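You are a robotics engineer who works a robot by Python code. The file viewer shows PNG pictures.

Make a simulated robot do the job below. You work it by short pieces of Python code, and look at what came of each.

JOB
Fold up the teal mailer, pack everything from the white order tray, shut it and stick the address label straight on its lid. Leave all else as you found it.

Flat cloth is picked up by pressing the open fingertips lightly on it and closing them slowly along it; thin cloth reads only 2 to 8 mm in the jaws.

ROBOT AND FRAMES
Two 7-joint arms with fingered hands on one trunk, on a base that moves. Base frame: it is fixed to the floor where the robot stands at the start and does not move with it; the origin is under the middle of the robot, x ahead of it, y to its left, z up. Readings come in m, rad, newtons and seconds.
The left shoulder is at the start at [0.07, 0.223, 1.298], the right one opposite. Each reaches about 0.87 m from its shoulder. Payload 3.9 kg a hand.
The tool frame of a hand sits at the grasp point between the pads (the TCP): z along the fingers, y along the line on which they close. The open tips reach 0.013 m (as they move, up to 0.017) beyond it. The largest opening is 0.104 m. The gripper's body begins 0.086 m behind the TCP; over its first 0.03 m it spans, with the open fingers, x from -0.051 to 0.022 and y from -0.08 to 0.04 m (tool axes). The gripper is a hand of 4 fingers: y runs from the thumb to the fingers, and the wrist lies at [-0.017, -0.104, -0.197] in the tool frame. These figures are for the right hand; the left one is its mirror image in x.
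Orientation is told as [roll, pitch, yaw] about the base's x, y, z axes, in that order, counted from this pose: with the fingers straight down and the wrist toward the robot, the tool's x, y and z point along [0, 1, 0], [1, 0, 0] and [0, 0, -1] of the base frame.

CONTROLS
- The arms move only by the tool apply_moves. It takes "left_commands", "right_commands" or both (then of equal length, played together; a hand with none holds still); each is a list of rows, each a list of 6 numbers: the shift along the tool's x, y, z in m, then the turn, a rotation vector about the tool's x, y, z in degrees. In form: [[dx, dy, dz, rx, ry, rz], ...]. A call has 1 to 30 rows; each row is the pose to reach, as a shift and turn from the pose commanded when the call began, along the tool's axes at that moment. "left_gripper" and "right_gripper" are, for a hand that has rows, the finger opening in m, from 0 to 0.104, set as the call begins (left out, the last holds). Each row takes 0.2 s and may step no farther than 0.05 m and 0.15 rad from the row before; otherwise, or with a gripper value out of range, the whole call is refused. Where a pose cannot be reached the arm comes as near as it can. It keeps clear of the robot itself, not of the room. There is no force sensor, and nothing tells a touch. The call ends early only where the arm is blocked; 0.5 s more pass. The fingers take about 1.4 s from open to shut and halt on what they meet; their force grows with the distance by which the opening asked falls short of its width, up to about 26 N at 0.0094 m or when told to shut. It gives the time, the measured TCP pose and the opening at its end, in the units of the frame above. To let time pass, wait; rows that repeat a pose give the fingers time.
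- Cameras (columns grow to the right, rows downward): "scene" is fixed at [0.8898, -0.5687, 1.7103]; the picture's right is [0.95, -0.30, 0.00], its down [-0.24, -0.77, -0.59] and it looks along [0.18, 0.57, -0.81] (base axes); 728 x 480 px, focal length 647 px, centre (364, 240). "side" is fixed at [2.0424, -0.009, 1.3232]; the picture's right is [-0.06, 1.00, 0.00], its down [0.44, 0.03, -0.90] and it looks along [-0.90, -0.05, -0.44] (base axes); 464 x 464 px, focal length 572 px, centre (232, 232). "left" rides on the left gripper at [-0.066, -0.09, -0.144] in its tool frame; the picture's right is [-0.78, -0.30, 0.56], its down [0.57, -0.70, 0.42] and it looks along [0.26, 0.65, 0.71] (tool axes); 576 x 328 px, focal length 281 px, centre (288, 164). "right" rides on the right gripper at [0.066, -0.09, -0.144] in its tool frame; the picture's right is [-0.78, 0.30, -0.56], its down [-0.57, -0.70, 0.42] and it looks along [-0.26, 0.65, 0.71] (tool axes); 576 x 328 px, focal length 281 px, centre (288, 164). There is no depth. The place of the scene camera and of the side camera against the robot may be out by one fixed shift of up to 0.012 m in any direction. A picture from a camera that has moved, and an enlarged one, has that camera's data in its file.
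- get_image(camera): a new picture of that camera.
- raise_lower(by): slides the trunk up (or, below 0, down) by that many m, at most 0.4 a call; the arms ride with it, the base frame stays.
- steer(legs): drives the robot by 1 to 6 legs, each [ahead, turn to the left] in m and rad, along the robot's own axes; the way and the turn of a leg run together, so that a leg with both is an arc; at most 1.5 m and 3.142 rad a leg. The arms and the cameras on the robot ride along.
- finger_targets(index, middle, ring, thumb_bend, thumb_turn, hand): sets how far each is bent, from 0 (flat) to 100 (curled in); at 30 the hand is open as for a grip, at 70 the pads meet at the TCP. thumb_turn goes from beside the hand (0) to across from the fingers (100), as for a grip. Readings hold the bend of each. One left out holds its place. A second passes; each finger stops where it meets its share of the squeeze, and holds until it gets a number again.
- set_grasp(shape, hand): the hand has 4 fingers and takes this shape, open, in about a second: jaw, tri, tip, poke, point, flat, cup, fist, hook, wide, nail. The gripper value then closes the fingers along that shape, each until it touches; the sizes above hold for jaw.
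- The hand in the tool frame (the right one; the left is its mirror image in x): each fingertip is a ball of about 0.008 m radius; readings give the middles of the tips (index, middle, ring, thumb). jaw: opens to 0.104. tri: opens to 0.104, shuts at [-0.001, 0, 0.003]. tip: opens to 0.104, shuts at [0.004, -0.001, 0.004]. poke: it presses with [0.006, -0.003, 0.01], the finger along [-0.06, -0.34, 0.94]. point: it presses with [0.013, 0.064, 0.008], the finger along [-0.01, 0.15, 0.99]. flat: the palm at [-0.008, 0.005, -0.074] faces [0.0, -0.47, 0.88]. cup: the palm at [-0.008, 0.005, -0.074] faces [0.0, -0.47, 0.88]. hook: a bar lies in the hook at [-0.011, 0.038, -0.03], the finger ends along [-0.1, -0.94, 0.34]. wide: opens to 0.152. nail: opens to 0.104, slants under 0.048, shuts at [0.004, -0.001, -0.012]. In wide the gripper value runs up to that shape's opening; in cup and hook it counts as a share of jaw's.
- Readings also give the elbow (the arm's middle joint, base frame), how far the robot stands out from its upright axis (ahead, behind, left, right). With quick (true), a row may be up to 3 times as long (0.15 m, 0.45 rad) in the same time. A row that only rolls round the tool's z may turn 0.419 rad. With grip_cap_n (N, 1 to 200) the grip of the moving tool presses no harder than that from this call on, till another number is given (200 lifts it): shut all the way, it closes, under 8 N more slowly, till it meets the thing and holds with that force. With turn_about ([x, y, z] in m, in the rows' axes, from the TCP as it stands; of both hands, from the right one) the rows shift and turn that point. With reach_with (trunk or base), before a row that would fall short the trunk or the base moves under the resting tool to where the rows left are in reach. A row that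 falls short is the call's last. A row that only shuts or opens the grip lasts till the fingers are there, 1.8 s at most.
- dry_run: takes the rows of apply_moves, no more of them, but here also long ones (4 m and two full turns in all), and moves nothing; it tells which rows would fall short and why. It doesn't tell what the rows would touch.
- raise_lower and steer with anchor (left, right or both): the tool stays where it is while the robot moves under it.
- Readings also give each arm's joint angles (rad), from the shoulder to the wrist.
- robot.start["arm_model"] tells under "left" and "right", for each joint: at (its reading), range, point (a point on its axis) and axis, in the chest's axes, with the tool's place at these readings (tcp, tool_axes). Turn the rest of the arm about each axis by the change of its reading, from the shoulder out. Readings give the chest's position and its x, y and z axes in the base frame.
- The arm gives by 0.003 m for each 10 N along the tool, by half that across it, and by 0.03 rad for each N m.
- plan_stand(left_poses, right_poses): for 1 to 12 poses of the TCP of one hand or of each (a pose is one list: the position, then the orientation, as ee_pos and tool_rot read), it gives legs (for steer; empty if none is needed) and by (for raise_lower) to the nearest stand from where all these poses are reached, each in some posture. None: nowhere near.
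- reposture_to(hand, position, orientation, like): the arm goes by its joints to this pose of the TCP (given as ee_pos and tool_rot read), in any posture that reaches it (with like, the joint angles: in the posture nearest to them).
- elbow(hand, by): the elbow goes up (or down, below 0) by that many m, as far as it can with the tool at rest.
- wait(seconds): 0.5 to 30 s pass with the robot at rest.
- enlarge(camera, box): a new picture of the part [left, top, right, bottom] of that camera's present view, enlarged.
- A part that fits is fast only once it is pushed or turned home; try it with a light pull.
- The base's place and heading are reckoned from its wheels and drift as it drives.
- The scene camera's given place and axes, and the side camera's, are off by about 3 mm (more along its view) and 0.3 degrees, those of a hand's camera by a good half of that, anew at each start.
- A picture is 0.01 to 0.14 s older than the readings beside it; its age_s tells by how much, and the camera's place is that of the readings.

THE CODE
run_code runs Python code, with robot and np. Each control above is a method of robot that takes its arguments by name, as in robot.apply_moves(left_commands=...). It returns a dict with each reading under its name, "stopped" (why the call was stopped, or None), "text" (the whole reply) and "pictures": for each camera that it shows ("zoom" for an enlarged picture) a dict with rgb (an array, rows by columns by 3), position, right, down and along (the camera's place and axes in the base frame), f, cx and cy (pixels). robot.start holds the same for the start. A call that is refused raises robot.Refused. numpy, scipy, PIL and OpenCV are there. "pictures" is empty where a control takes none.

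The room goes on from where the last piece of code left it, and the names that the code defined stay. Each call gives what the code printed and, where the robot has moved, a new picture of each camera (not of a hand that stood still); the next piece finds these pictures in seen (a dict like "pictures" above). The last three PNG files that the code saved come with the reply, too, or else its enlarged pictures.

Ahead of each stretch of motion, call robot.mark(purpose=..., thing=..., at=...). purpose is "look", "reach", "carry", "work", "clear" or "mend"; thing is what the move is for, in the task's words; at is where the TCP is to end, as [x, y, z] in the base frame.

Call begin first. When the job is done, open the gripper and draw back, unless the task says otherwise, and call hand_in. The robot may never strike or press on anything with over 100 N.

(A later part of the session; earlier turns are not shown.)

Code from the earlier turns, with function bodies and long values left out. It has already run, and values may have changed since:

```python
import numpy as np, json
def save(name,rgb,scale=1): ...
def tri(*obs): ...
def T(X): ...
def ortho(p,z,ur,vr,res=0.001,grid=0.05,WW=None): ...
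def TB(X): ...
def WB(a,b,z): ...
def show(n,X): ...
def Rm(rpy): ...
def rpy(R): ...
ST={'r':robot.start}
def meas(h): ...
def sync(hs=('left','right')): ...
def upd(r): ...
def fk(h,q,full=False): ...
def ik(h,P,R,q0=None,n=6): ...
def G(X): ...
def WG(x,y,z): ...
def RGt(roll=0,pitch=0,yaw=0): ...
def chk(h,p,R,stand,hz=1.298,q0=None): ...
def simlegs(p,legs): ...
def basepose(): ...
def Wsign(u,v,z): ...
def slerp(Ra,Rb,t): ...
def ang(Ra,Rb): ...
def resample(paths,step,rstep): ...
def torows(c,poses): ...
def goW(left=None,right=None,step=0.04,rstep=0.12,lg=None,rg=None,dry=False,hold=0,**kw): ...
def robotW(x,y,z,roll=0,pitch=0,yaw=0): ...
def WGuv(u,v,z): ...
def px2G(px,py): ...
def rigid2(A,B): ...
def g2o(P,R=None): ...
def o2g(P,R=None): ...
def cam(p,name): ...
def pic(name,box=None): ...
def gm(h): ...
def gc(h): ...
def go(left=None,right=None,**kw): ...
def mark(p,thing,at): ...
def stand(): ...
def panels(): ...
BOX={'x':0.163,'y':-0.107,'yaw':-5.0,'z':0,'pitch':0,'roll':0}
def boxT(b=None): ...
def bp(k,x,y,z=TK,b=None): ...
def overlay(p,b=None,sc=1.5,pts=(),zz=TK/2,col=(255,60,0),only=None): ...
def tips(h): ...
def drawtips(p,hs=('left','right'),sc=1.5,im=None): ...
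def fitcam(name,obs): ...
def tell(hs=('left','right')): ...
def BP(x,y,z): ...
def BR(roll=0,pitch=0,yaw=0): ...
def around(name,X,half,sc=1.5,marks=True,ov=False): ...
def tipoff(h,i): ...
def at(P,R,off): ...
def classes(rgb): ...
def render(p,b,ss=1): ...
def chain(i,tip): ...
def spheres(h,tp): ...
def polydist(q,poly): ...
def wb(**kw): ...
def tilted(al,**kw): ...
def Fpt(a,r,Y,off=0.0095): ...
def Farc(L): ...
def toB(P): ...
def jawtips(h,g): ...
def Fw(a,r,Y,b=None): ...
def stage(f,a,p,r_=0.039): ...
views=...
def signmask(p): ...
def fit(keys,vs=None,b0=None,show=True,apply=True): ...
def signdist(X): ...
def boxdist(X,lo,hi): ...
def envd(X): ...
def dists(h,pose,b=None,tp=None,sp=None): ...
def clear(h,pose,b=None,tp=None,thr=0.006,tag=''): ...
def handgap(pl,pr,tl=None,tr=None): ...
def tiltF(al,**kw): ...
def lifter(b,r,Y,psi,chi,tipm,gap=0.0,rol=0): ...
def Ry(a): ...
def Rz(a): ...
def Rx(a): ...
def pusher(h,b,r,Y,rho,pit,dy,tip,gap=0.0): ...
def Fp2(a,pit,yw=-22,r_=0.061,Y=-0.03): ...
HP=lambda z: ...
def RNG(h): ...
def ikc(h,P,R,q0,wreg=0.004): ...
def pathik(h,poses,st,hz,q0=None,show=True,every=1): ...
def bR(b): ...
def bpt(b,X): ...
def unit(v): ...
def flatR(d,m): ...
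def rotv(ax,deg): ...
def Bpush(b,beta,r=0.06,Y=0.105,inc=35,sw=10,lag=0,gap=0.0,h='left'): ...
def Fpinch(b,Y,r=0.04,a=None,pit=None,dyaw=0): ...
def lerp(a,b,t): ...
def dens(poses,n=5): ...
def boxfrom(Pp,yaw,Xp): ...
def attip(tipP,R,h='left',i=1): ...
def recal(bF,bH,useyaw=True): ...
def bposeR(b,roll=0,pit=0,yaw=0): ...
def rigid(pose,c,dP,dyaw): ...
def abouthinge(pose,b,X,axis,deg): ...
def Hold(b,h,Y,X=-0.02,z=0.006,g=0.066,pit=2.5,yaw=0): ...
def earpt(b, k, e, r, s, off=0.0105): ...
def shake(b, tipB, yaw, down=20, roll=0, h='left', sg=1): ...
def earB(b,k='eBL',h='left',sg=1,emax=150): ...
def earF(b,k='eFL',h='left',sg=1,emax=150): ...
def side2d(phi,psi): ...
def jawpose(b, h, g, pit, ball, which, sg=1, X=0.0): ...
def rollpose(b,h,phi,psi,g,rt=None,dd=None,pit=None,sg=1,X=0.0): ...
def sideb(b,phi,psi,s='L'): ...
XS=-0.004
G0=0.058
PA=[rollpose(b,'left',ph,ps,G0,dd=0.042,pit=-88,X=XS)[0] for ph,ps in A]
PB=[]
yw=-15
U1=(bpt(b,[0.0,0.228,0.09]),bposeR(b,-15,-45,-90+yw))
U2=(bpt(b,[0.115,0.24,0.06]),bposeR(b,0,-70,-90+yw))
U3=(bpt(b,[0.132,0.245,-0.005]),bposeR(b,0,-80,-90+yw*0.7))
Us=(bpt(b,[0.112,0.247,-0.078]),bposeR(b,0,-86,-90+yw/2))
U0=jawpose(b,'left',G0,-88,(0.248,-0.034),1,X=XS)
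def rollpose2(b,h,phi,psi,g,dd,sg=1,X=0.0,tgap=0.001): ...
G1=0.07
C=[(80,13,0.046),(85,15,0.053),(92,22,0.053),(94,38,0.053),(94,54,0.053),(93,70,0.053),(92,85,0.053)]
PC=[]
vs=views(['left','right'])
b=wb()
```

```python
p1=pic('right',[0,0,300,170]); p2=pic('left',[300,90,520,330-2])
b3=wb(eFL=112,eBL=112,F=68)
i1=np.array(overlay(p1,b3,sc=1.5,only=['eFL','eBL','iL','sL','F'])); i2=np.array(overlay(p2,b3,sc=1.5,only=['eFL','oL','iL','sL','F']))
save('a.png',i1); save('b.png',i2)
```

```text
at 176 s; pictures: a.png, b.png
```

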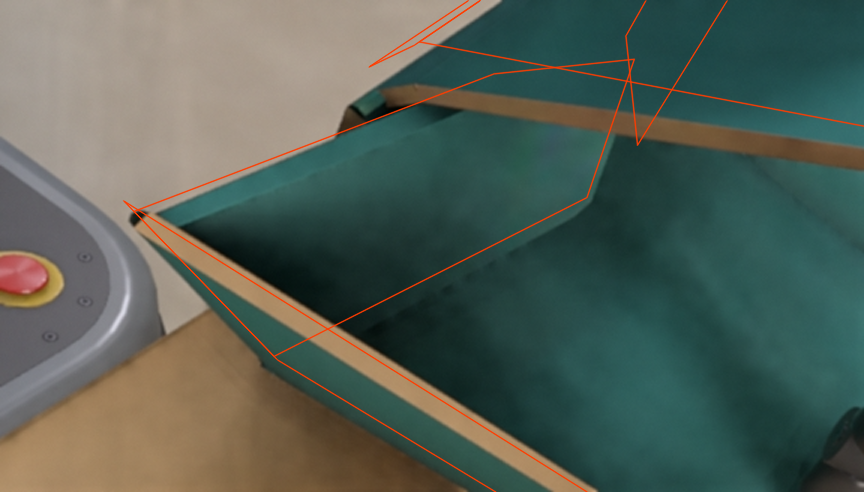

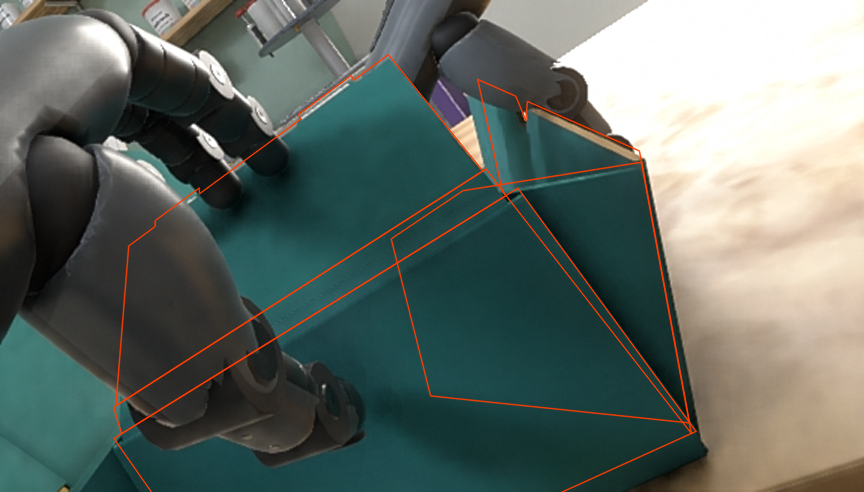

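```python
def rollpose3(b,h,phi,psi,g,pit,dd=0.054,sg=1,X=0.0):
    O,T1,T2,d,no=side2d(phi,psi)
    f=T2+dd*d(phi+psi)+0.010*no(phi+psi)
    p=jawpose(b,h,g,pit,f,1,sg,X)
    return p
def showp(p,h,g,ph,ps,s='L'):
    tp=jawtips(h,g); oh='right' if h=='left' else 'left'
    print(ph,ps,g,'thumb',np.round(bR(b).T@(p[0]+p[1]@tp[3]-bpt(b,[0,0,0])),4),handgap(p,gm(oh),tp,None),end=' ')
    clear(h,p,sideb(b,ph,ps,s),tp=tp,thr=0.0,tag='')
D1=[(92,68,0.066,-37),(90,84,0.066,-30),(88.5,100,0.066,-22)]
PD=[rollpose3(b,'left',ph,ps,g,pit,X=XS) for ph,ps,g,pit in D1]
for p,(ph,ps,g,pit) in zip(PD,D1): showp(p,'left',g,ph,ps)
r=go(left=PD,lg=0.066,step=0.012,rstep=0.09)
tell(['left'])
BOX.update(sideb(b,89,100)); BOX.update(eFL=95,eBL=95)
b=wb()
p1=pic('right'); p2=pic('left')
i1=np.array(overlay(p1,b,sc=1.3,only=['eFL','eBL','iL','sL','F'])); i2=np.array(overlay(p2,b,sc=1.3,only=['eFL','oL','iL','sL','F']))
save('c.png',np.vstack([i1,i2]))
```

```text
92 68 0.066 thumb [-0.004   0.1339  0.0646] (0.039, 'idxT', 'palm')  left 
90 84 0.066 thumb [-0.004   0.1358  0.0603] (0.034, 'idxT', 'idx1')  left 
88.5 100 0.066 thumb [-0.004   0.1396  0.0564] (0.031, 'idxT', 'idx1')  left 
left P [-0.2591 -0.0375  0.8835] rpy [ -0.2 -23.5   6.2] err mm [-0.7 -0.   9. ] gap 0.0679 bend [44.0, 44.0, 45.0, 44.0, 99.0] q [ 0.24  0.22 -0.95  2.01 -0.63 -1.48  1.09] elb [-0.6   0.22  0.88]
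t 177.8 chest z 1.1546
at 178 s; pictures: scene, left, side, c.png
```

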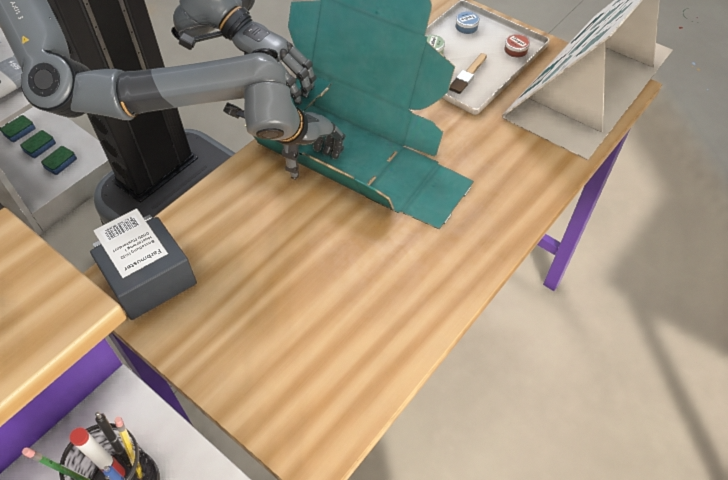

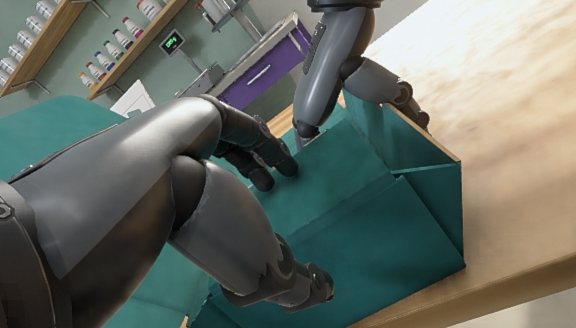

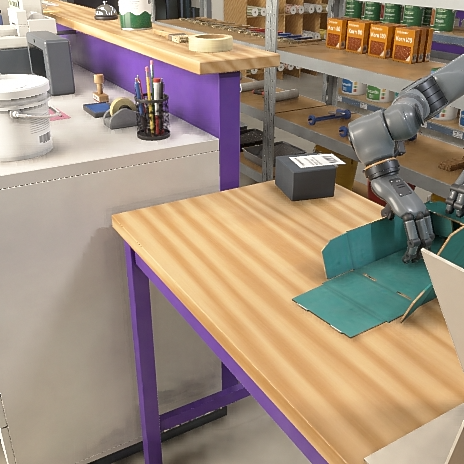

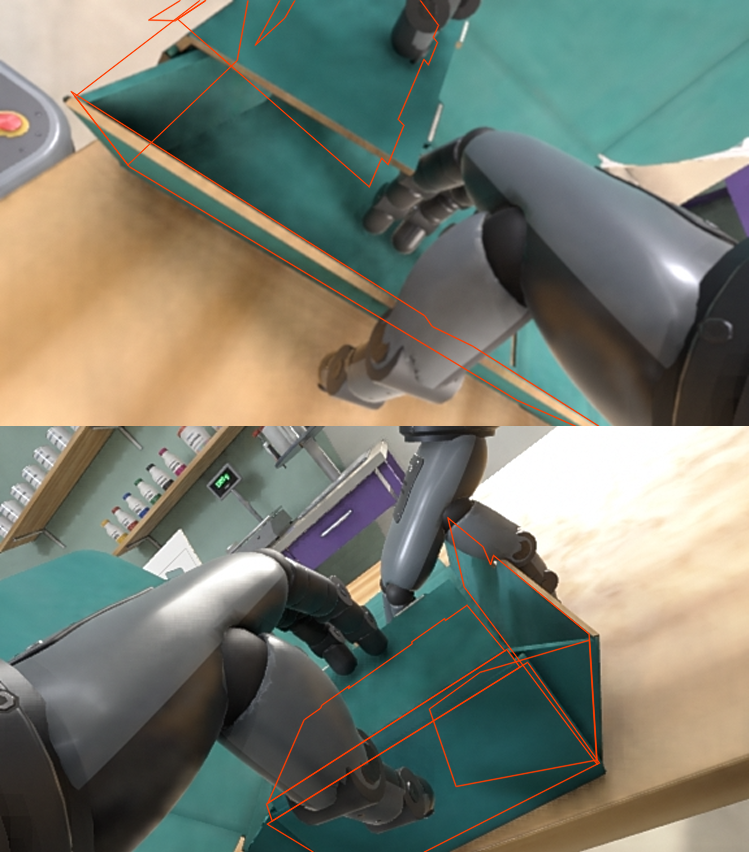

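```python
tell(['right'])
b=wb()
back=[PC[5],PC[4],rollpose2(b,'left',80,56,0.066,0.046,X=XS)[0],rollpose2(b,'left',62,56,0.066,0.046,X=XS)[0],rollpose2(b,'left',46,52,0.066,0.046,X=XS)[0]]
for p in back: print(np.round(toB(p[0]),3))
mark('mend','near side wall of the mailer: ease off',back[-1][0])
r=go(left=back,step=0.02,rstep=0.13)
tell()
BOX.update(oL=55,sL=28,iL=28,eFL=85,eBL=85,F=69,B=71)
vs=views(['left','right'])
fit(['x','y','yaw','oL','iL','F','B','lid'],vs,show=False)
b=wb()
save('c.png',np.vstack([np.array(overlay(vs[2],b,sc=1.1)),np.array(overlay(vs[3],b,sc=1.1))]))
tp=np.array([tipoff('right',i) for i in range(4)])
c=(tips('right')[0]+tips('right')[1])/2
for d,dy in [(0,0),(8,0.016),(8,0.022),(14,0.012),(14,0.018),(18,0.01)]:
    p=abouthinge(gm('right'),b,toB(c),[0,1,0],d); t2=tp.copy(); t2[3,1]+=dy
    bb=dict(b); bb['F']=b['F'] if d==0 else 87
    res=clear('right',p,bb,tp=t2,thr=-1,tag='p%d dy%.3f'%(d,dy))
    dd_=dists('right',p,bb,t2)
    print(type(dd_))
    clear('right',p,bb,tp=t2,thr=0.009,tag='   ')
```

```text
right P [-0.1563 -0.091   0.817 ] rpy [-0.8  2.1 93.8] err mm [0.3 1.3 5.7] gap 0.0643 bend [45.0, 44.0, 45.0, 46.0, 99.0] q [ 0.85  0.52 -0.7   1.35  1.41 -1.35 -0.96] elb [-0.44 -0.35  1.01]
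t 177.8 chest z 1.1546
[-0.004  0.101  0.086]
[-0.004  0.105  0.093]
[-0.004  0.127  0.088]
[-0.004  0.154  0.082]
[-0.004  0.177  0.07 ]
left P [-0.3316 -0.0461  0.8691] rpy [-177.3  -79.  -176.7] err mm [ 1.4 -0.8 -2.3] gap 0.0662 bend [45.0, 45.0, 45.0, 44.0, 99.0] q [ 0.31  0.32 -1.31  1.26 -1.99 -1.78  2.14] elb [-0.59  0.25  0.89]
right P [-0.1552 -0.0911  0.8166] rpy [-0.5  1.8 94.1] err mm [1.3 1.2 5.3] gap 0.0652 bend [44.0, 45.0, 45.0, 46.0, 99.0] q [ 0.85  0.52 -0.7   1.35  1.41 -1.35 -0.96] elb [-0.45 -0.35  1.01]
t 180.5 chest z 1.1538
fit {'x': -0.1574, 'y': -0.0226, 'yaw': 95.7326, 'oL': 48.8784, 'iL': 19.3323, 'F': 69.3914, 'B': 71.6084, 'lid': -4.8221} cost 8203 -> 5899
p0 dy0.000 right 
<class 'tuple'>
    right base/idx3:7 base/idxT:-0 base/mid3:4 base/midT:-1 base/ringT:3 F/th1:1 F/th2:5 table/idxT:3 table/mid3:7 table/midT:2 table/ringT:6 table/thT:5
p8 dy0.016 right 
<class 'tuple'>
    right base/idx3:6 base/idxT:-0 base/mid3:4 base/midT:-1 base/ringT:4 F/th1:4 F/th2:6 F/th3:9 table/idxT:3 table/mid3:7 table/midT:2 table/ringT:7
p8 dy0.022 right 
<class 'tuple'>
    right base/idx3:6 base/idxT:-0 base/mid3:4 base/midT:-1 base/ringT:4 F/th1:-2 F/th2:0 F/th3:3 F/thT:4 table/idxT:3 table/mid3:7 table/midT:2 table/ringT:7
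p14 dy0.012 right 
<class 'tuple'>
    right base/idx3:5 base/idxT:-1 base/mid2:8 base/mid3:3 base/midT:-1 base/ring3:9 base/ringT:4 F/th1:3 F/th2:4 table/idx3:8 table/idxT:2 table/mid3:6 table/midT:2 table/ringT:7
p14 dy0.018 right 
<class 'tuple'>
    right base/idx3:5 base/idxT:-1 base/mid2:8 base/mid3:3 base/midT:-1 base/ring3:9 base/ringT:4 F/th1:-4 F/th2:-4 F/th3:2 F/thT:6 table/idx3:8 table/idxT:2 table/mid3:6 table/midT:2 table/ringT:7
p18 dy0.010 right 
<class 'tuple'>
    right base/idx3:5 base/idxT:-1 base/mid2:7 base/mid3:3 base/midT:-1 base/ring3:8 base/ringT:4 F/th1:3 F/th2:2 F/th3:8 table/idx3:8 table/idxT:2 table/mid3:6 table/midT:2 table/ringT:7
at 180 s; pictures: scene, left, side, c.png
```

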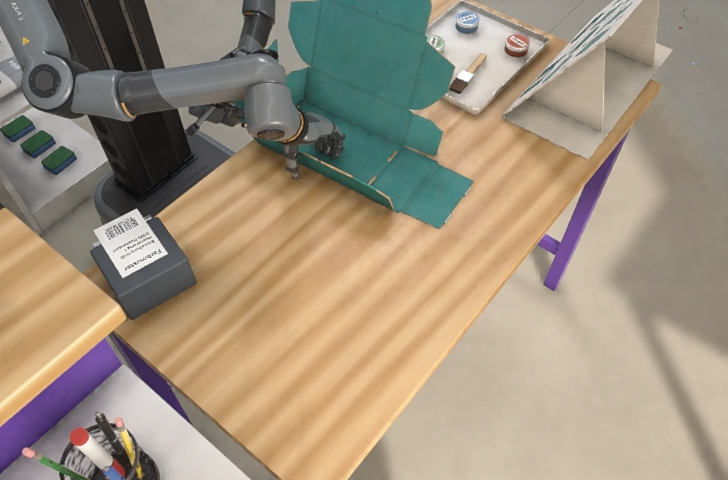

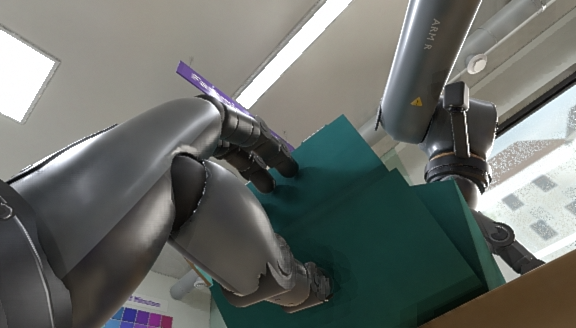

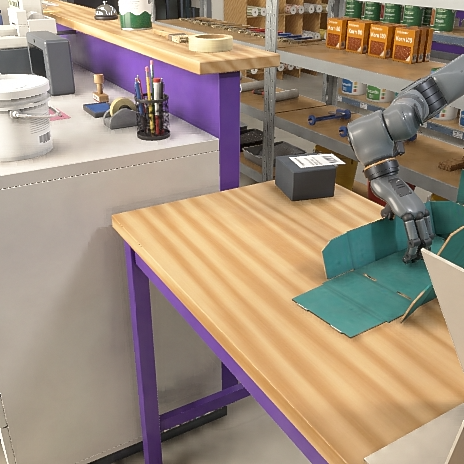

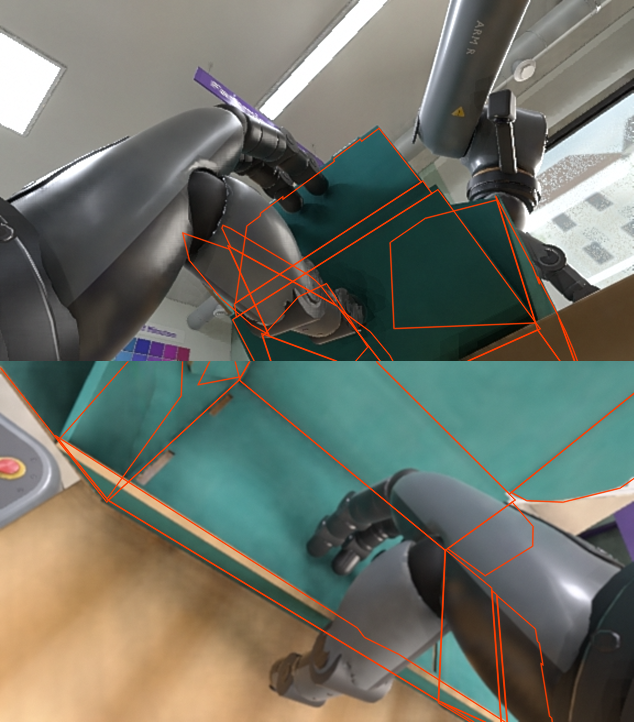

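```python
BOX.update(sL=24,iL=24,eFL=79,eBL=79)
b=wb()
def Bnudge(b,h,beta,g=0.04,gap=0.0,sg=1,Y=0.102,r=0.06,yw=42,pit=-76):
    be=np.radians(beta); u=np.array([np.cos(be),0,np.sin(be)]); n=np.array([-np.sin(be),0,np.cos(be)])
    c=np.array([0.0723,sg*Y,0.0015])+r*u-(0.010+gap)*n
    R=bposeR(b,0,pit,-sg*(90+yw))
    return (bpt(b,c)-R@jawtips(h,g)[0],R)
GN=0.04
N0=Bnudge(b,'left',71.5,gap=0.012); N1=Bnudge(b,'left',89)
L0=gc('left')
n1=(bpt(b,[0.05,0.195,0.066]),bposeR(b,0,-92,-100))
n2=(bpt(b,[0.125,0.185,0.052]),bposeR(b,0,-82,-122))
for i,l in enumerate(dens([L0,n1,n2,N0],3)): clear('left',l,b,tp=jawtips('left',0.066 if i<2 else GN),thr=0.008,tag='L%d'%i)
clear('left',Bnudge(b,'left',71.5),b,tp=jawtips('left',GN),thr=0.012,tag='touch')
clear('left',N1,wb(B=89),tp=jawtips('left',GN),thr=0.012,tag='end')
o=pathik('left',[L0,n1,n2,N0,N1],stand(),1.153)
```

```text
L0 left oL/thT:6 iL/idxT:3 iL/midT:2 iL/ringT:6
L1 left iL/idxT:7 iL/midT:5
L2 left iL/midT:6 iL/ringT:7
L3 left 
L4 left 
L5 left 
L6 left 
L7 left 
L8 left 
L9 left table/th2:5 table/th3:-2 table/thT:-8
touch left B/idx2:2 B/idx3:2 B/idxT:1 lid/idx2:2 lid/idx3:2 lid/idxT:9 eBL/idx2:7 eBL/idx3:7 dL/idx1:9 dL/idx2:3 dL/idx3:3 table/th2:4 table/th3:-3 table/thT:-7
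end left B/idx2:6 B/idx3:3 B/idxT:1 lid/idx2:6 lid/idx3:6 lid/idxT:9 eBL/idx2:11 eBL/idx3:11 dL/idx2:7 dL/idx3:7 table/th2:3 table/th3:-2 table/thT:-1
l 0 [-0.333 -0.045  0.871] e 0.0000 q [ 0.26  0.31 -1.25  1.28 -2.06 -1.73  2.13] mg 0.28(6) elb [-0.6   0.25  0.88] wr [-0.51 -0.05  0.73]
l 1 [-0.356  0.008  0.867] e 0.0000 q [ 0.18  0.63 -1.3   1.61 -1.98 -1.59  2.24] mg 0.42(6) elb [-0.63  0.33  0.91] wr [-0.55  0.04  0.76]
l 2 [-0.354  0.083  0.853] e 0.0000 q [ 0.28  1.1  -1.37  1.78 -1.96 -1.4   2.69] mg 0.31(7) elb [-0.62  0.43  1.01] wr [-0.53  0.19  0.78]
l 3 [-0.273  0.092  0.826] e 0.0001 q [ 0.72  1.09 -1.73  1.55 -1.8  -1.37  2.97] mg 0.03(7) elb [-0.53  0.41  1.05] wr [-0.44  0.23  0.77]
l 4 [-0.27   0.063  0.836] e 0.0000 q [ 0.73  1.05 -1.7   1.59 -1.78 -1.32  2.91] mg 0.09(7) elb [-0.53  0.41  1.04] wr [-0.43  0.2   0.78]
at 180 s; pictures: none, as the robot has not moved
```

```python
def Bnudge(b,h,beta,g=0.02,gap=0.0,sg=1,Y=0.10,r=0.066,yw=42,pit=-60,rz=12):
    be=np.radians(beta); u=np.array([np.cos(be),0,np.sin(be)]); n=np.array([-np.sin(be),0,np.cos(be)])
    c=np.array([0.0723,sg*Y,0.0015])+r*u-(0.010+gap)*n
    R=bposeR(b,0,pit,-sg*(90+yw))@rotv([0,0,1],rz*sg)
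    return (bpt(b,c)-R@jawtips(h,g)[0],R)
GN=0.025
for yw,pit,rz in [(38,-62,12),(38,-62,-12),(38,-62,-25),(42,-55,-20)]:
    kw=dict(g=GN,yw=yw,pit=pit,rz=rz)
    clear('left',Bnudge(b,'left',71.5,**kw),b,tp=jawtips('left',GN),thr=0.012,tag='touch %d %d %d'%(yw,pit,rz))
    clear('left',Bnudge(b,'left',89,**kw),wb(B=89),tp=jawtips('left',GN),thr=0.012,tag='   end')
    o=pathik('left',[L0,n1,Bnudge(b,'left',71.5,**kw)],stand(),1.153,show=False); print('   ',np.round(o[-1][0],2))
```

```text
touch 38 -62 12 left B/idx2:-1 B/idx3:-1 B/idxT:1 B/mid2:11 B/mid3:10 lid/idx1:1 lid/idx2:-4 lid/idx3:-4 lid/idxT:5 lid/mid1:2 lid/mid2:3 lid/mid3:5 eBL/idx2:8 eBL/idx3:8 dL/idx1:-5 dL/idx2:-4 dL/idx3:-1 dL/idxT:11 dL/mid1:3 dL/mid2:5
   end left B/idx2:3 B/idx3:1 B/idxT:1 lid/idx1:9 lid/idx2:1 lid/idx3:1 lid/idxT:5 lid/mid2:11 lid/mid3:11 eBL/idx2:11 eBL/idx3:11 dL/idx1:6 dL/idx2:2 dL/idx3:2 dL/idxT:11
    [ 0.55  1.3  -1.37  1.83 -1.9  -0.87  2.81]
touch 38 -62 -12 left B/idx2:2 B/idx3:1 B/idxT:1 lid/idx1:2 lid/idx2:-1 lid/idx3:-1 lid/idxT:5 dL/idx1:0 dL/idx2:1 dL/idx3:3 dL/idxT:11
   end left B/idx2:6 B/idx3:3 B/idxT:1 lid/idx2:4 lid/idx3:3 lid/idxT:5 dL/idx1:11 dL/idx2:6 dL/idx3:6 dL/idxT:11
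    [ 0.36  1.2  -1.27  1.88 -1.64 -0.95  2.81]
touch 38 -62 -25 left B/idx2:4 B/idx3:2 B/idxT:1 lid/idx1:4 lid/idx2:1 lid/idx3:1 lid/idxT:5 dL/idx1:4 dL/idx2:4 dL/idx3:5 dL/idxT:11
   end left B/idx2:8 B/idx3:4 B/idxT:1 B/thT:6 lid/idx2:6 lid/idx3:4 lid/idxT:5 eBL/thT:7 dL/idx2:9 dL/idx3:9 dL/idxT:11
    [ 0.26  1.13 -1.21  1.92 -1.51 -0.98  2.8 ]
touch 42 -55 -20 left B/idx2:3 B/idx3:1 B/idxT:1 lid/idx1:-0 lid/idx2:-1 lid/idx3:-1 lid/idxT:5 dL/idx1:-0 dL/idx2:1 dL/idx3:5 dL/idxT:11
   end left B/idx2:6 B/idx3:3 B/idxT:1 lid/idx1:12 lid/idx2:4 lid/idx3:3 lid/idxT:5 dL/idx1:12 dL/idx2:8 dL/idx3:8 dL/idxT:11
    [ 0.33  1.25 -1.22  1.98 -1.49 -0.81  2.78]
at 180 s; pictures: none, as the robot has not moved
```

```python
kw=dict(g=GN,yw=38,pit=-64,rz=-25)
N0=Bnudge(b,'left',71.5,gap=0.012,**kw); N1=Bnudge(b,'left',90,**kw)
n1=(bpt(b,[0.055,0.195,0.066]),bposeR(b,0,-90,-100))
n2=(bpt(b,[0.135,0.175,0.056]),lerp(n1,N0,0.65)[1])
for i,l in enumerate(dens([L0,n1,n2,N0],3)): clear('left',l,b,tp=jawtips('left',0.066 if i<2 else GN),thr=0.005,tag='L%d'%i)
c=(tips('right')[0]+tips('right')[1])/2
R0=gc('right'); cB=toB(c); cB[2]-=0.005
Rs=[abouthinge(R0,b,cB,[0,1,0],d) for d in [0.5,3,6,9]]
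mark('mend','back and front walls of the mailer: push upright',N1[0])
r=go(left=[n1,n2,N0,N1],right=Rs,lg=GN,step=[0.035,0.04,0.03,0.01],rstep=0.14)
r=upd(robot.finger_targets(thumb_bend=59,hand='right'))
tell()
print([np.round(toB(t),4) for t in tips('right')]); print([np.round(toB(t),4) for t in tips('left')])
BOX.update(F=85,B=88)
vs=views(['right'])
fit(['x','y','yaw','F','B','lid'],vs[:2],show=False)
b=wb()
save('c.png',np.array(overlay(vs[2],b,sc=1.2)))
save('a.png',np.array(overlay(vs[0],b,sc=1.2)))
```

```text
L0 left iL/idxT:3 iL/midT:2
L1 left iL/midT:5
L2 left iL/midT:4
L3 left 
L4 left iL/idxT:3
L5 left 
L6 left 
L7 left 
L8 left 
L9 left 
left P [-0.2741  0.0549  0.8491] rpy [-40.9 -54.3  14.3] err mm [ 2.6 -0.4 -1.4] gap 0.0258 bend [61.0, 61.0, 60.0, 60.0, 100.0] q [ 0.4   1.09 -1.36  1.88 -1.46 -1.07  2.79] elb [-0.59  0.42  1.02]
right P [-0.1555 -0.0928  0.8236] rpy [-0.6 10.6 94. ] err mm [ 1.2 -1.8  5.8] gap 0.0389 bend [43.0, 43.0, 45.0, 66.0, 99.0] q [ 0.92  0.51 -0.77  1.36  1.32 -1.4  -0.86] elb [-0.44 -0.34  1.02]
t 183.9 chest z 1.1542
[array([-0.0293,  0.0145,  0.0117]), array([-0.0299, -0.0076,  0.0109]), array([-0.031 , -0.0293,  0.0154]), array([-0.0808,  0.0099,  0.0228])]
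[array([0.0809, 0.0977, 0.0665]), array([0.0978, 0.0898, 0.0573]), array([0.1155, 0.0838, 0.053 ]), array([0.0848, 0.1184, 0.0293])]
fit {'x': -0.159, 'y': -0.0221, 'yaw': 95.3672, 'F': 93.6642, 'B': 91.0261, 'lid': -3.3614} cost 3897 -> 2200
at 184 s; pictures: scene, right, left, side, c.png, a.png
```

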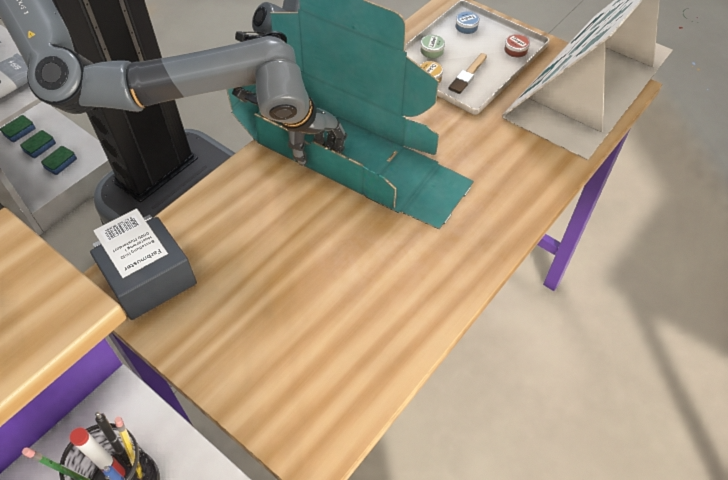

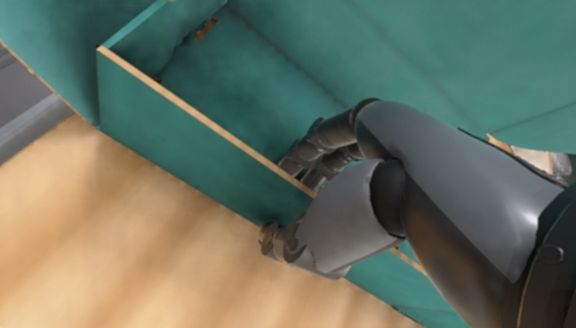

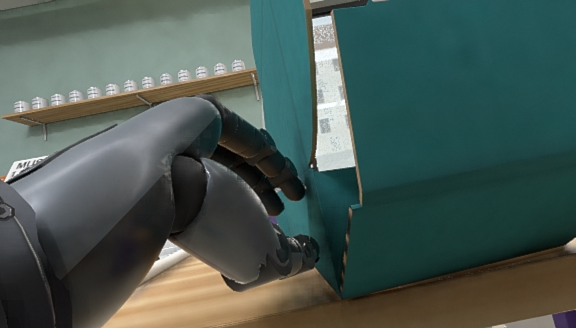

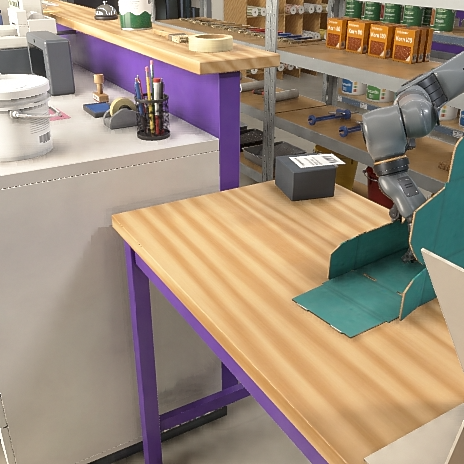

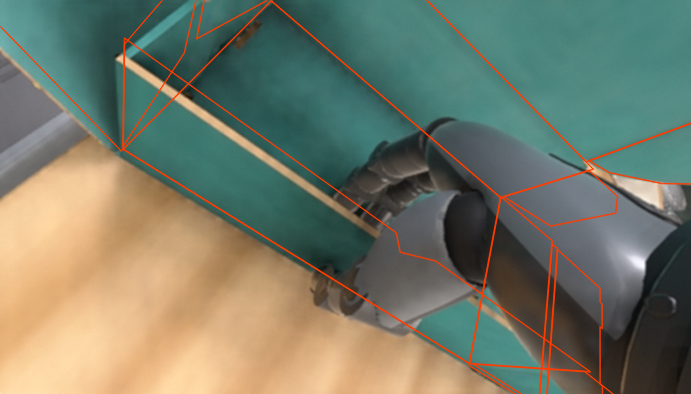

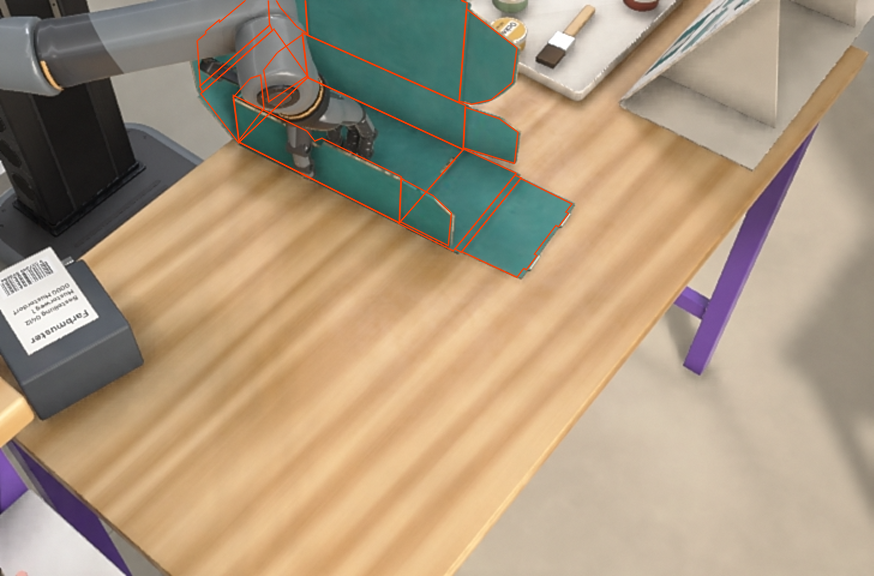

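```python
BOX.update(F=90,B=84,lid=-3,eFL=88,eBL=86,x=-0.1582,y=-0.0225,yaw=95.6)
b=wb()
L0=gc('left')
n3=(bpt(b,[0.125,0.145,0.052]),L0[1])
S0=rollpose2(b,'left',44,46,G1,0.054,X=XS)[0]
n4=(bpt(b,[0.115,0.195,0.062]),lerp(L0,S0,0.45)[1])
n5=(bpt(b,[0.04,0.202,0.068]),lerp(L0,S0,0.85)[1])
print(np.round(toB(S0[0]),3))
for i,l in enumerate(dens([L0,n3,n4,n5,S0],3)): clear('left',l,b,tp=jawtips('left',G1 if i>2 else 0.04),thr=0.004,tag='L%d'%i)
C=[(52,48),(64,50),(77,53),(88,57),(91,68),(91,82)]
PC=[rollpose2(b,'left',ph,ps,G1,0.054,X=XS,tgap=0.002)[0] for ph,ps in C]
go(left=[n3,n4,n5,S0]+PC,dry=True,step=0.05)
mark('reach','near side wall of the mailer',S0[0])
r=go(left=[n3,n4,n5,S0],lg=G1,step=0.035,rstep=0.14)
mark('work','near side wall of the mailer: fold up and roll over',PC[-1][0])
r=go(left=PC,step=0.016,rstep=0.12)
tell()
BOX.update(sideb(b,91,82)); BOX.update(eFL=92,eBL=92)
vs=views(['left','right'])
fit(['B','lid'],vs[:2],show=False)
b=wb()
on=['eFL','eBL','oL','iL','sL','F','B']
save('c.png',np.vstack([np.array(overlay(vs[2],b,sc=1.3,only=on)),np.array(overlay(vs[3],b,sc=1.3,only=on))]))
```

```text
[-0.004  0.184  0.074]
L0 left B/idx3:-2 B/idxT:-7 B/thT:1 lid/idx2:-3 lid/idx3:-5 lid/idxT:-6 eBL/thT:2 dL/idx2:4
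L1 left 
L2 left 
L3 left 
L4 left 
L5 left 
L6 left 
L7 left 
L8 left 
L9 left 
L10 left 
L11 left 
L12 left 
DRY 20 every row is in reach
left fingertips at the last pose, as now bent (base frame): [[1.067, 0.355, 0.887], [1.081, 0.369, 0.887], [1.095, 0.383, 0.891], [1.05, 0.387, 0.865]]
STOPPED stopped in row 11 (left hand): the arm was blocked; the commanded pose is now the measured one
0392, 0.0051], [-0.0333, 0.0407, 0.0001], [0.0044, -0.0077, -0.0003]]
right_joint angles: [0.916, 0.522, -0.738, 1.333, 1.346, -1.401, -0.888]
right_elbow: [0.7084, 0.3317, 1.0279]
left joints allow a turn about the tool's z of: [5.76, -0.873]
trunk travel left (down, up): [-0.607, 0.333]
robot x, y, heading: [0.757, 0.7786, -0.915]
stands out: [0.682, 0.238, 0.359, 0.389]
chest position: [0.7526, 0.7807, 1.1534]
chest axes: [[0.6068, -0.7949, 0.003], [0.7949, 0.6068, -0.0009], [-0.0011, 0.003, 1.0]]
stopped in row 11 (left hand): the arm was blocked; the commanded pose is now the measured one
left P [-0.2714 -0.0229  0.9153] rpy [ -3.3 -52.4  13.8] err mm [0. 0. 0.] gap 0.0704 bend [48.0, 41.0, 43.0, 41.0, 99.0] q [ 0.17  0.34 -1.08  1.92 -1.23 -1.37  1.48] elb [-0.63  0.26  0.88]
right P [-0.1446 -0.1026  0.8298] rpy [-1.1  8.9 92.8] err mm [ 12.  -11.7  12. ] gap 0.0291 bend [48.0, 45.0, 45.0, 63.0, 100.0] q [ 0.92  0.52 -0.74  1.33  1.35 -1.4  -0.89] elb [-0.43 -0.34  1.03]
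t 188.8 chest z 1.1534
fit {'B': 102.8286, 'lid': 3.4653} cost 26445 -> 23981
at 190 s; pictures: scene, right, left, side, c.png
```

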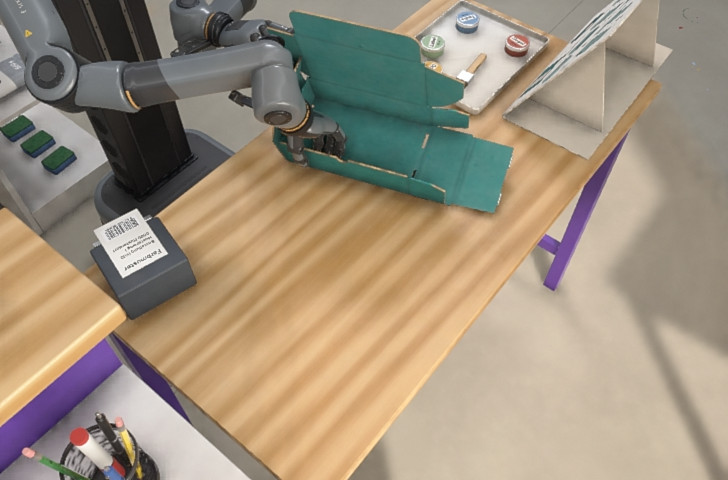

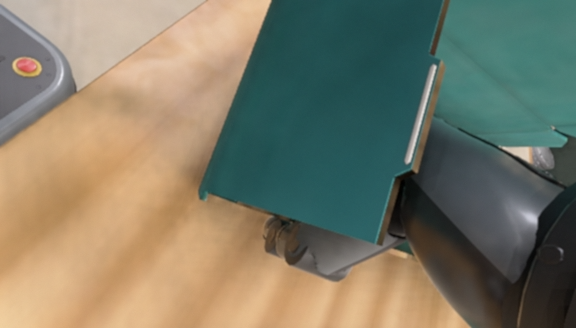

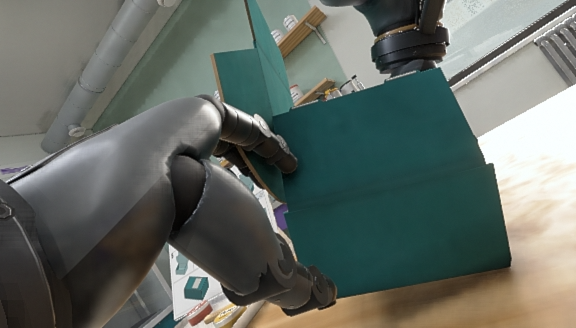

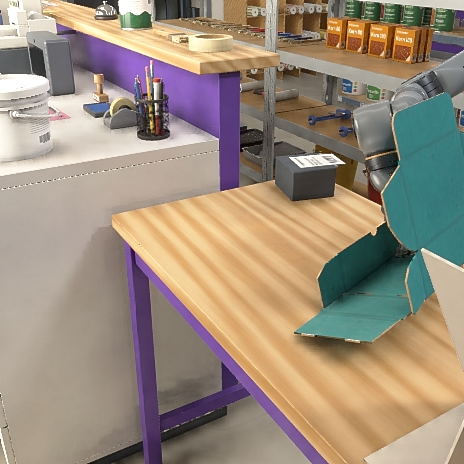

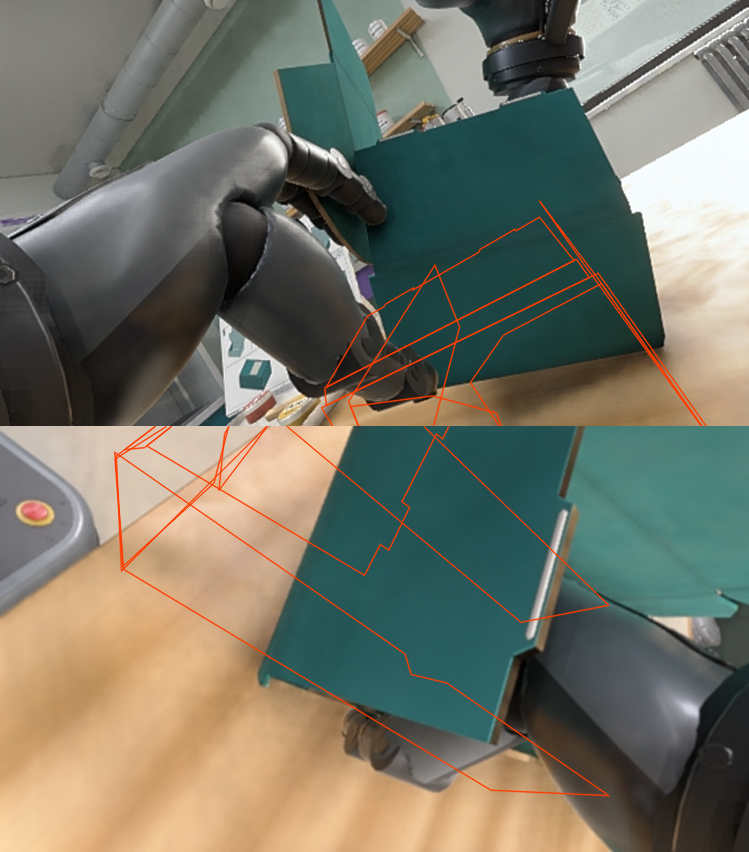

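```python
p1=pic('scene',[200,0,540,230]); p2=pic('side',[270,70,464,360])
save('a.png',p1['rgb'],1.5); save('b.png',p2['rgb'],1.5)
print(np.round(tips('left'),3)); print(np.round(tips('right'),3))
print(ST['r']['text'][:900])
```

```text
[[-0.246 -0.028  0.942]
 [-0.244 -0.005  0.948]
 [-0.253  0.016  0.949]
 [-0.296 -0.029  0.878]]
[[-0.156 -0.068  0.82 ]
 [-0.136 -0.064  0.819]
 [-0.113 -0.061  0.824]
 [-0.149 -0.11   0.831]]
time: 188.8
left_ee_pos: [1.0616, 0.3949, 0.9153]
left_tool_rot: [-0.057, -0.915, -0.683]
left_finger_gap: 0.0704
left_shape: jaw
left_bend: [48.0, 41.0, 43.0, 41.0, 99.0]
left_fingertips: [[-0.0107, 0.0358, 0.0033], [0.0108, 0.0448, 0.0038], [0.0337, 0.043, -0.0006], [0.0001, -0.045, 0.0027]]
left_joint angles: [0.168, 0.337, -1.084, 1.925, -1.23, -1.37, 1.48]
left_elbow: [1.0688, 0.8477, 0.8789]
right_ee_pos: [1.0743, 0.2457, 0.8298]
right_tool_rot: [-0.019, 0.155, 0.695]
right_finger_gap: 0.0291
right_shape: fingers
right_bend: [48.0, 45.0, 45.0, 63.0, 100.0]
right_fingertips: [[0.0099, 0.036, 0.0046], [-0.0108, 0.0392, 0.0051], [-0.0333, 0.0407, 0.0001], [0.0044, -0.0077, -0.0003]]
right_joint angles: [0.916, 0.522, -0.738, 1.333, 1.346, -1.401, -0.888]
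right_elbow: [0.7084, 0.3317, 1.0279]
left joints allow a turn about the tool's z of: [5.76, -0.873]
trunk travel left (down, up): [
at 190 s; pictures: a.png, b.png
```

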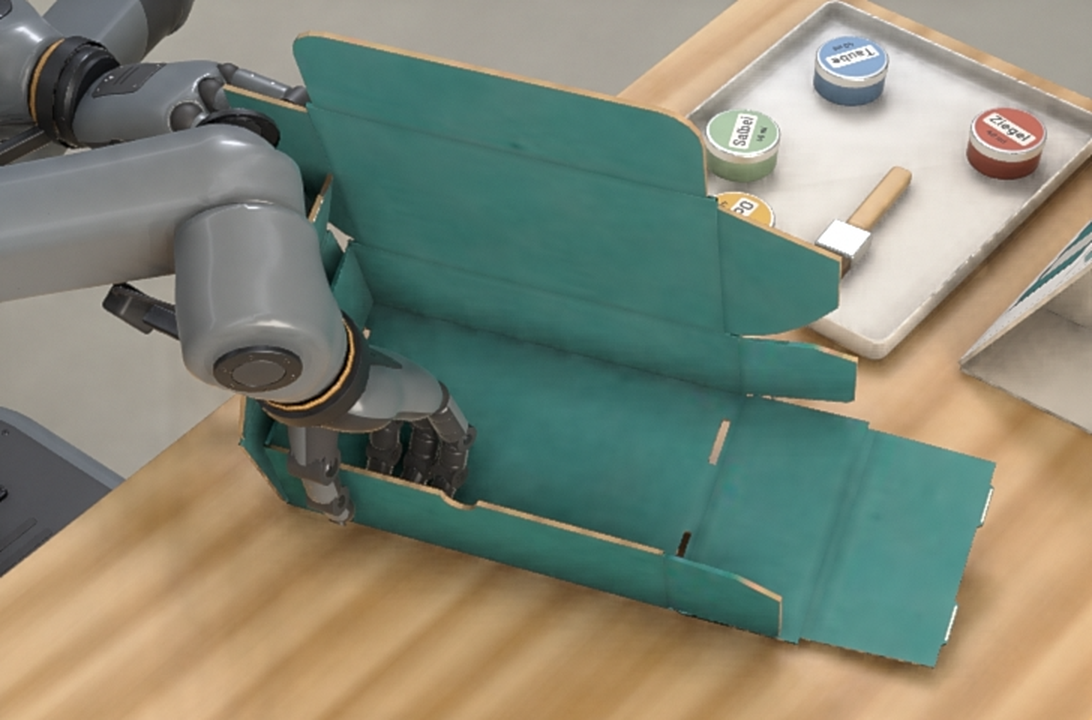

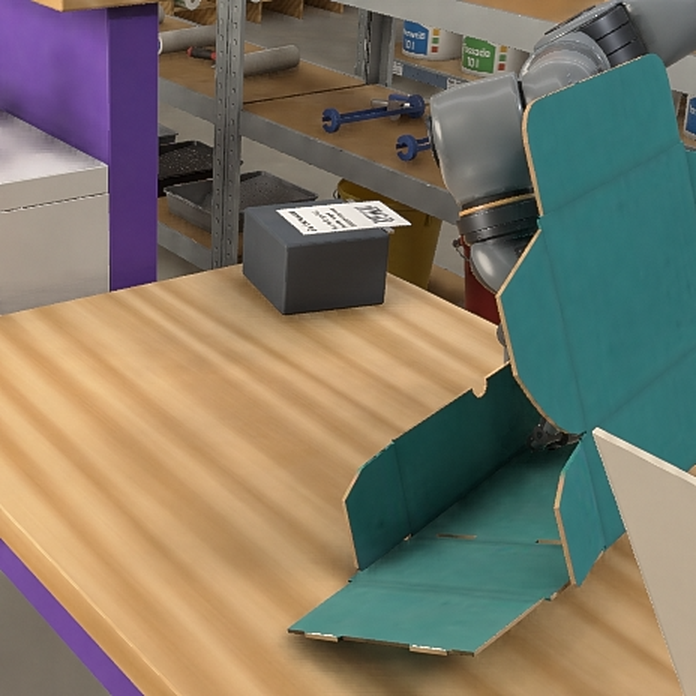

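```python
vs=views(['left','right'])
A_=tri((p1,668/1.5,608/1.5),(p2,356/1.5,568/1.5)) if False else None
best=None
import io,contextlib
for yw,pt,rl in [(115,-12,0),(120,-15,-3),(112,-10,-5)]:
    b0=wb(x=-0.10,y=0.0,yaw=yw,z=0.018,pitch=pt,roll=rl,F=85,B=86,lid=0,oL=75,sL=22,iL=22,eFL=90,eBL=90)
    bb=fit(['x','y','yaw','z','pitch','roll','F','B','lid'],vs[:2],b0=b0,show=False,apply=False)
    bb=fit(['x','y','yaw','z','pitch','roll','F','B','lid','oL','iL','dL'],vs[:3],b0=bb,show=False,apply=False)
BOX.update(bb); b=wb()
save('a.png',np.array(overlay(vs[0],b,sc=1.2))); save('c.png',np.array(overlay(vs[2],b,sc=1.3)))
clear('left',gm('left'),b,thr=0.01,tag='L'); clear('right',gm('right'),b,thr=0.01,tag='R');
```

```text
fit {'x': -0.1, 'y': -0.0034, 'yaw': 107.8413, 'z': 0.0278, 'pitch': -19.7411, 'roll': 0.579, 'F': 97.6729, 'B': 89.3824, 'lid': 4.4453} cost 13535 -> 2435
fit {'x': -0.1035, 'y': -0.0023, 'yaw': 107.1549, 'z': 0.0259, 'pitch': -18.7626, 'roll': -0.262, 'F': 96.6061, 'B': 89.2555, 'lid': 4.505, 'oL': 72.751, 'iL': 14.8261, 'dL': -4.7585} cost 5662 -> 3348
fit {'x': -0.1019, 'y': -0.0013, 'yaw': 106.9421, 'z': 0.0276, 'pitch': -23.2944, 'roll': 1.0001, 'F': 94.7618, 'B': 89.3266, 'lid': 0.1203} cost 16064 -> 2666
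fit {'x': -0.1044, 'y': -0.0004, 'yaw': 106.4382, 'z': 0.0252, 'pitch': -21.4583, 'roll': 0.5137, 'F': 93.2547, 'B': 89.593, 'lid': -0.3389, 'oL': 73.8727, 'iL': 12.7513, 'dL': -2.944} cost 5822 -> 3632
fit {'x': -0.0998, 'y': -0.0015, 'yaw': 108.2787, 'z': 0.0233, 'pitch': -19.4475, 'roll': -0.7417, 'F': 94.3817, 'B': 91.0543, 'lid': 1.0511} cost 13806 -> 2192
fit {'x': -0.1004, 'y': -0.0015, 'yaw': 108.1829, 'z': 0.0242, 'pitch': -19.2125, 'roll': -0.4802, 'F': 94.6534, 'B': 91.2739, 'lid': 0.9326, 'oL': 76.4499, 'iL': 9.5996, 'dL': -10.1285} cost 5505 -> 2945
L left iL/idx3:8 iL/idxT:4 iL/mid3:8 iL/midT:3 dL/idx1:-6 dL/idx2:-5 dL/idx3:1 dL/idxT:8 dL/mid1:6 dL/mid2:1 dL/mid3:-1 dL/midT:-4
R right base/idx2:8 base/idx3:4 base/idxT:-1 base/mid2:5 base/mid3:2 base/midT:-1 base/ring3:9 base/ringT:5 F/th1:-1 F/th2:-3 F/th3:-0 F/thT:2 table/midT:10
at 190 s; pictures: a.png, c.png
```

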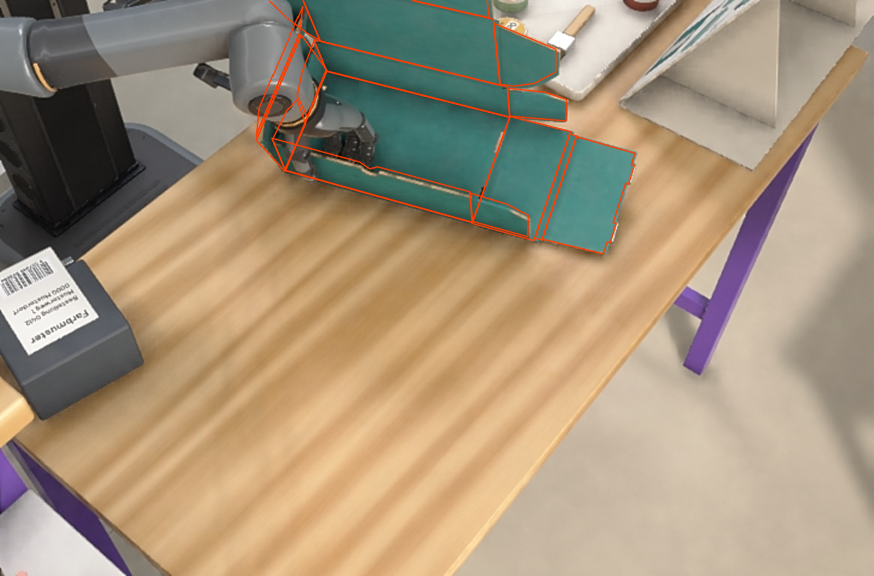

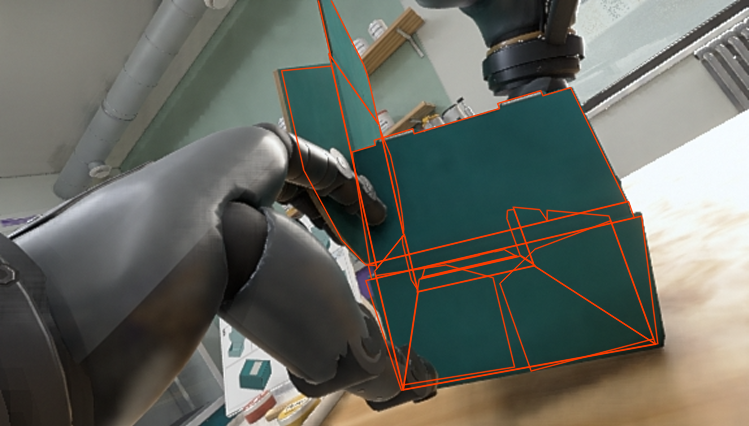

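```python
sync(['left'])
L0=gc('left'); Rb=bR(b)
pp=[(L0[0]+Rb@np.array(d),L0[1]) for d in [[0.012,0.022,-0.004],[0.028,0.05,-0.01],[0.036,0.085,-0.02],[0.03,0.125,-0.035]]]
go(left=pp,dry=True)
mark('mend','left hand out of the dust flap',pp[-1][0])
r=go(left=pp,step=0.014)
tell()
vs=views(['left','right'])
b0=wb(z=0,pitch=0,roll=0,oL=50,sL=22,iL=22,dL=0,F=90,B=85,lid=0)
bb=fit(['x','y','yaw','F','B','lid'],vs[:2],b0=b0,show=False,apply=False)
bb=fit(['x','y','yaw','B','lid','oL','iL','dL'],vs,b0=bb,show=False,apply=False)
BOX.update(bb); b=wb()
save('a.png',np.array(overlay(vs[0],b,sc=1.2))); save('c.png',np.vstack([np.array(overlay(vs[2],b,sc=1.2)),np.array(overlay(vs[3],b,sc=1.2))]))
print([np.round(toB(t),4) for t in tips('right')]); print([np.round(toB(t),4) for t in tips('left')])
```

```text
DRY 4 every row is in reach
left fingertips at the last pose, as now bent (base frame): [[0.991, 0.46, 0.912], [1.006, 0.476, 0.911], [1.018, 0.494, 0.913], [0.954, 0.507, 0.844]]
left P [-0.3997 -0.036   0.8775] rpy [ -3.  -49.4  11.1] err mm [-0.1 -2.6 -2.8] gap 0.0733 bend [43.0, 42.0, 43.0, 41.0, 99.0] q [-0.06  0.42 -1.32  2.04 -1.46 -1.48  1.55] elb [-0.7   0.28  0.88]
right P [-0.1455 -0.1011  0.8258] rpy [-0.9  9.5 92.9] err mm [ 11.2 -10.1   8. ] gap 0.0326 bend [44.0, 43.0, 44.0, 63.0, 100.0] q [ 0.92  0.52 -0.75  1.34  1.34 -1.4  -0.88] elb [-0.43 -0.35  1.02]
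t 192.0 chest z 1.1545
fit {'x': -0.1373, 'y': 0.0117, 'yaw': 125.0918, 'F': 47.7427, 'B': 84.0438, 'lid': -13.3348} cost 25261 -> 3985
fit {'x': -0.1371, 'y': 0.0132, 'yaw': 125.4341, 'B': 84.8492, 'lid': -9.8631, 'oL': 49.1206, 'iL': 20.527, 'dL': -0.0} cost 18927 -> 17253
[array([-0.0475,  0.0604,  0.0131]), array([-0.0594,  0.0422,  0.0139]), array([-0.0708,  0.0233,  0.0179]), array([-0.0897,  0.0797,  0.0262])]
[array([0.0895, 0.2193, 0.1074]), array([0.1088, 0.2091, 0.1074]), array([0.1297, 0.2018, 0.109 ]), array([0.1233, 0.2673, 0.0406])]
at 192 s; pictures: scene, right, left, side, a.png, c.png
```

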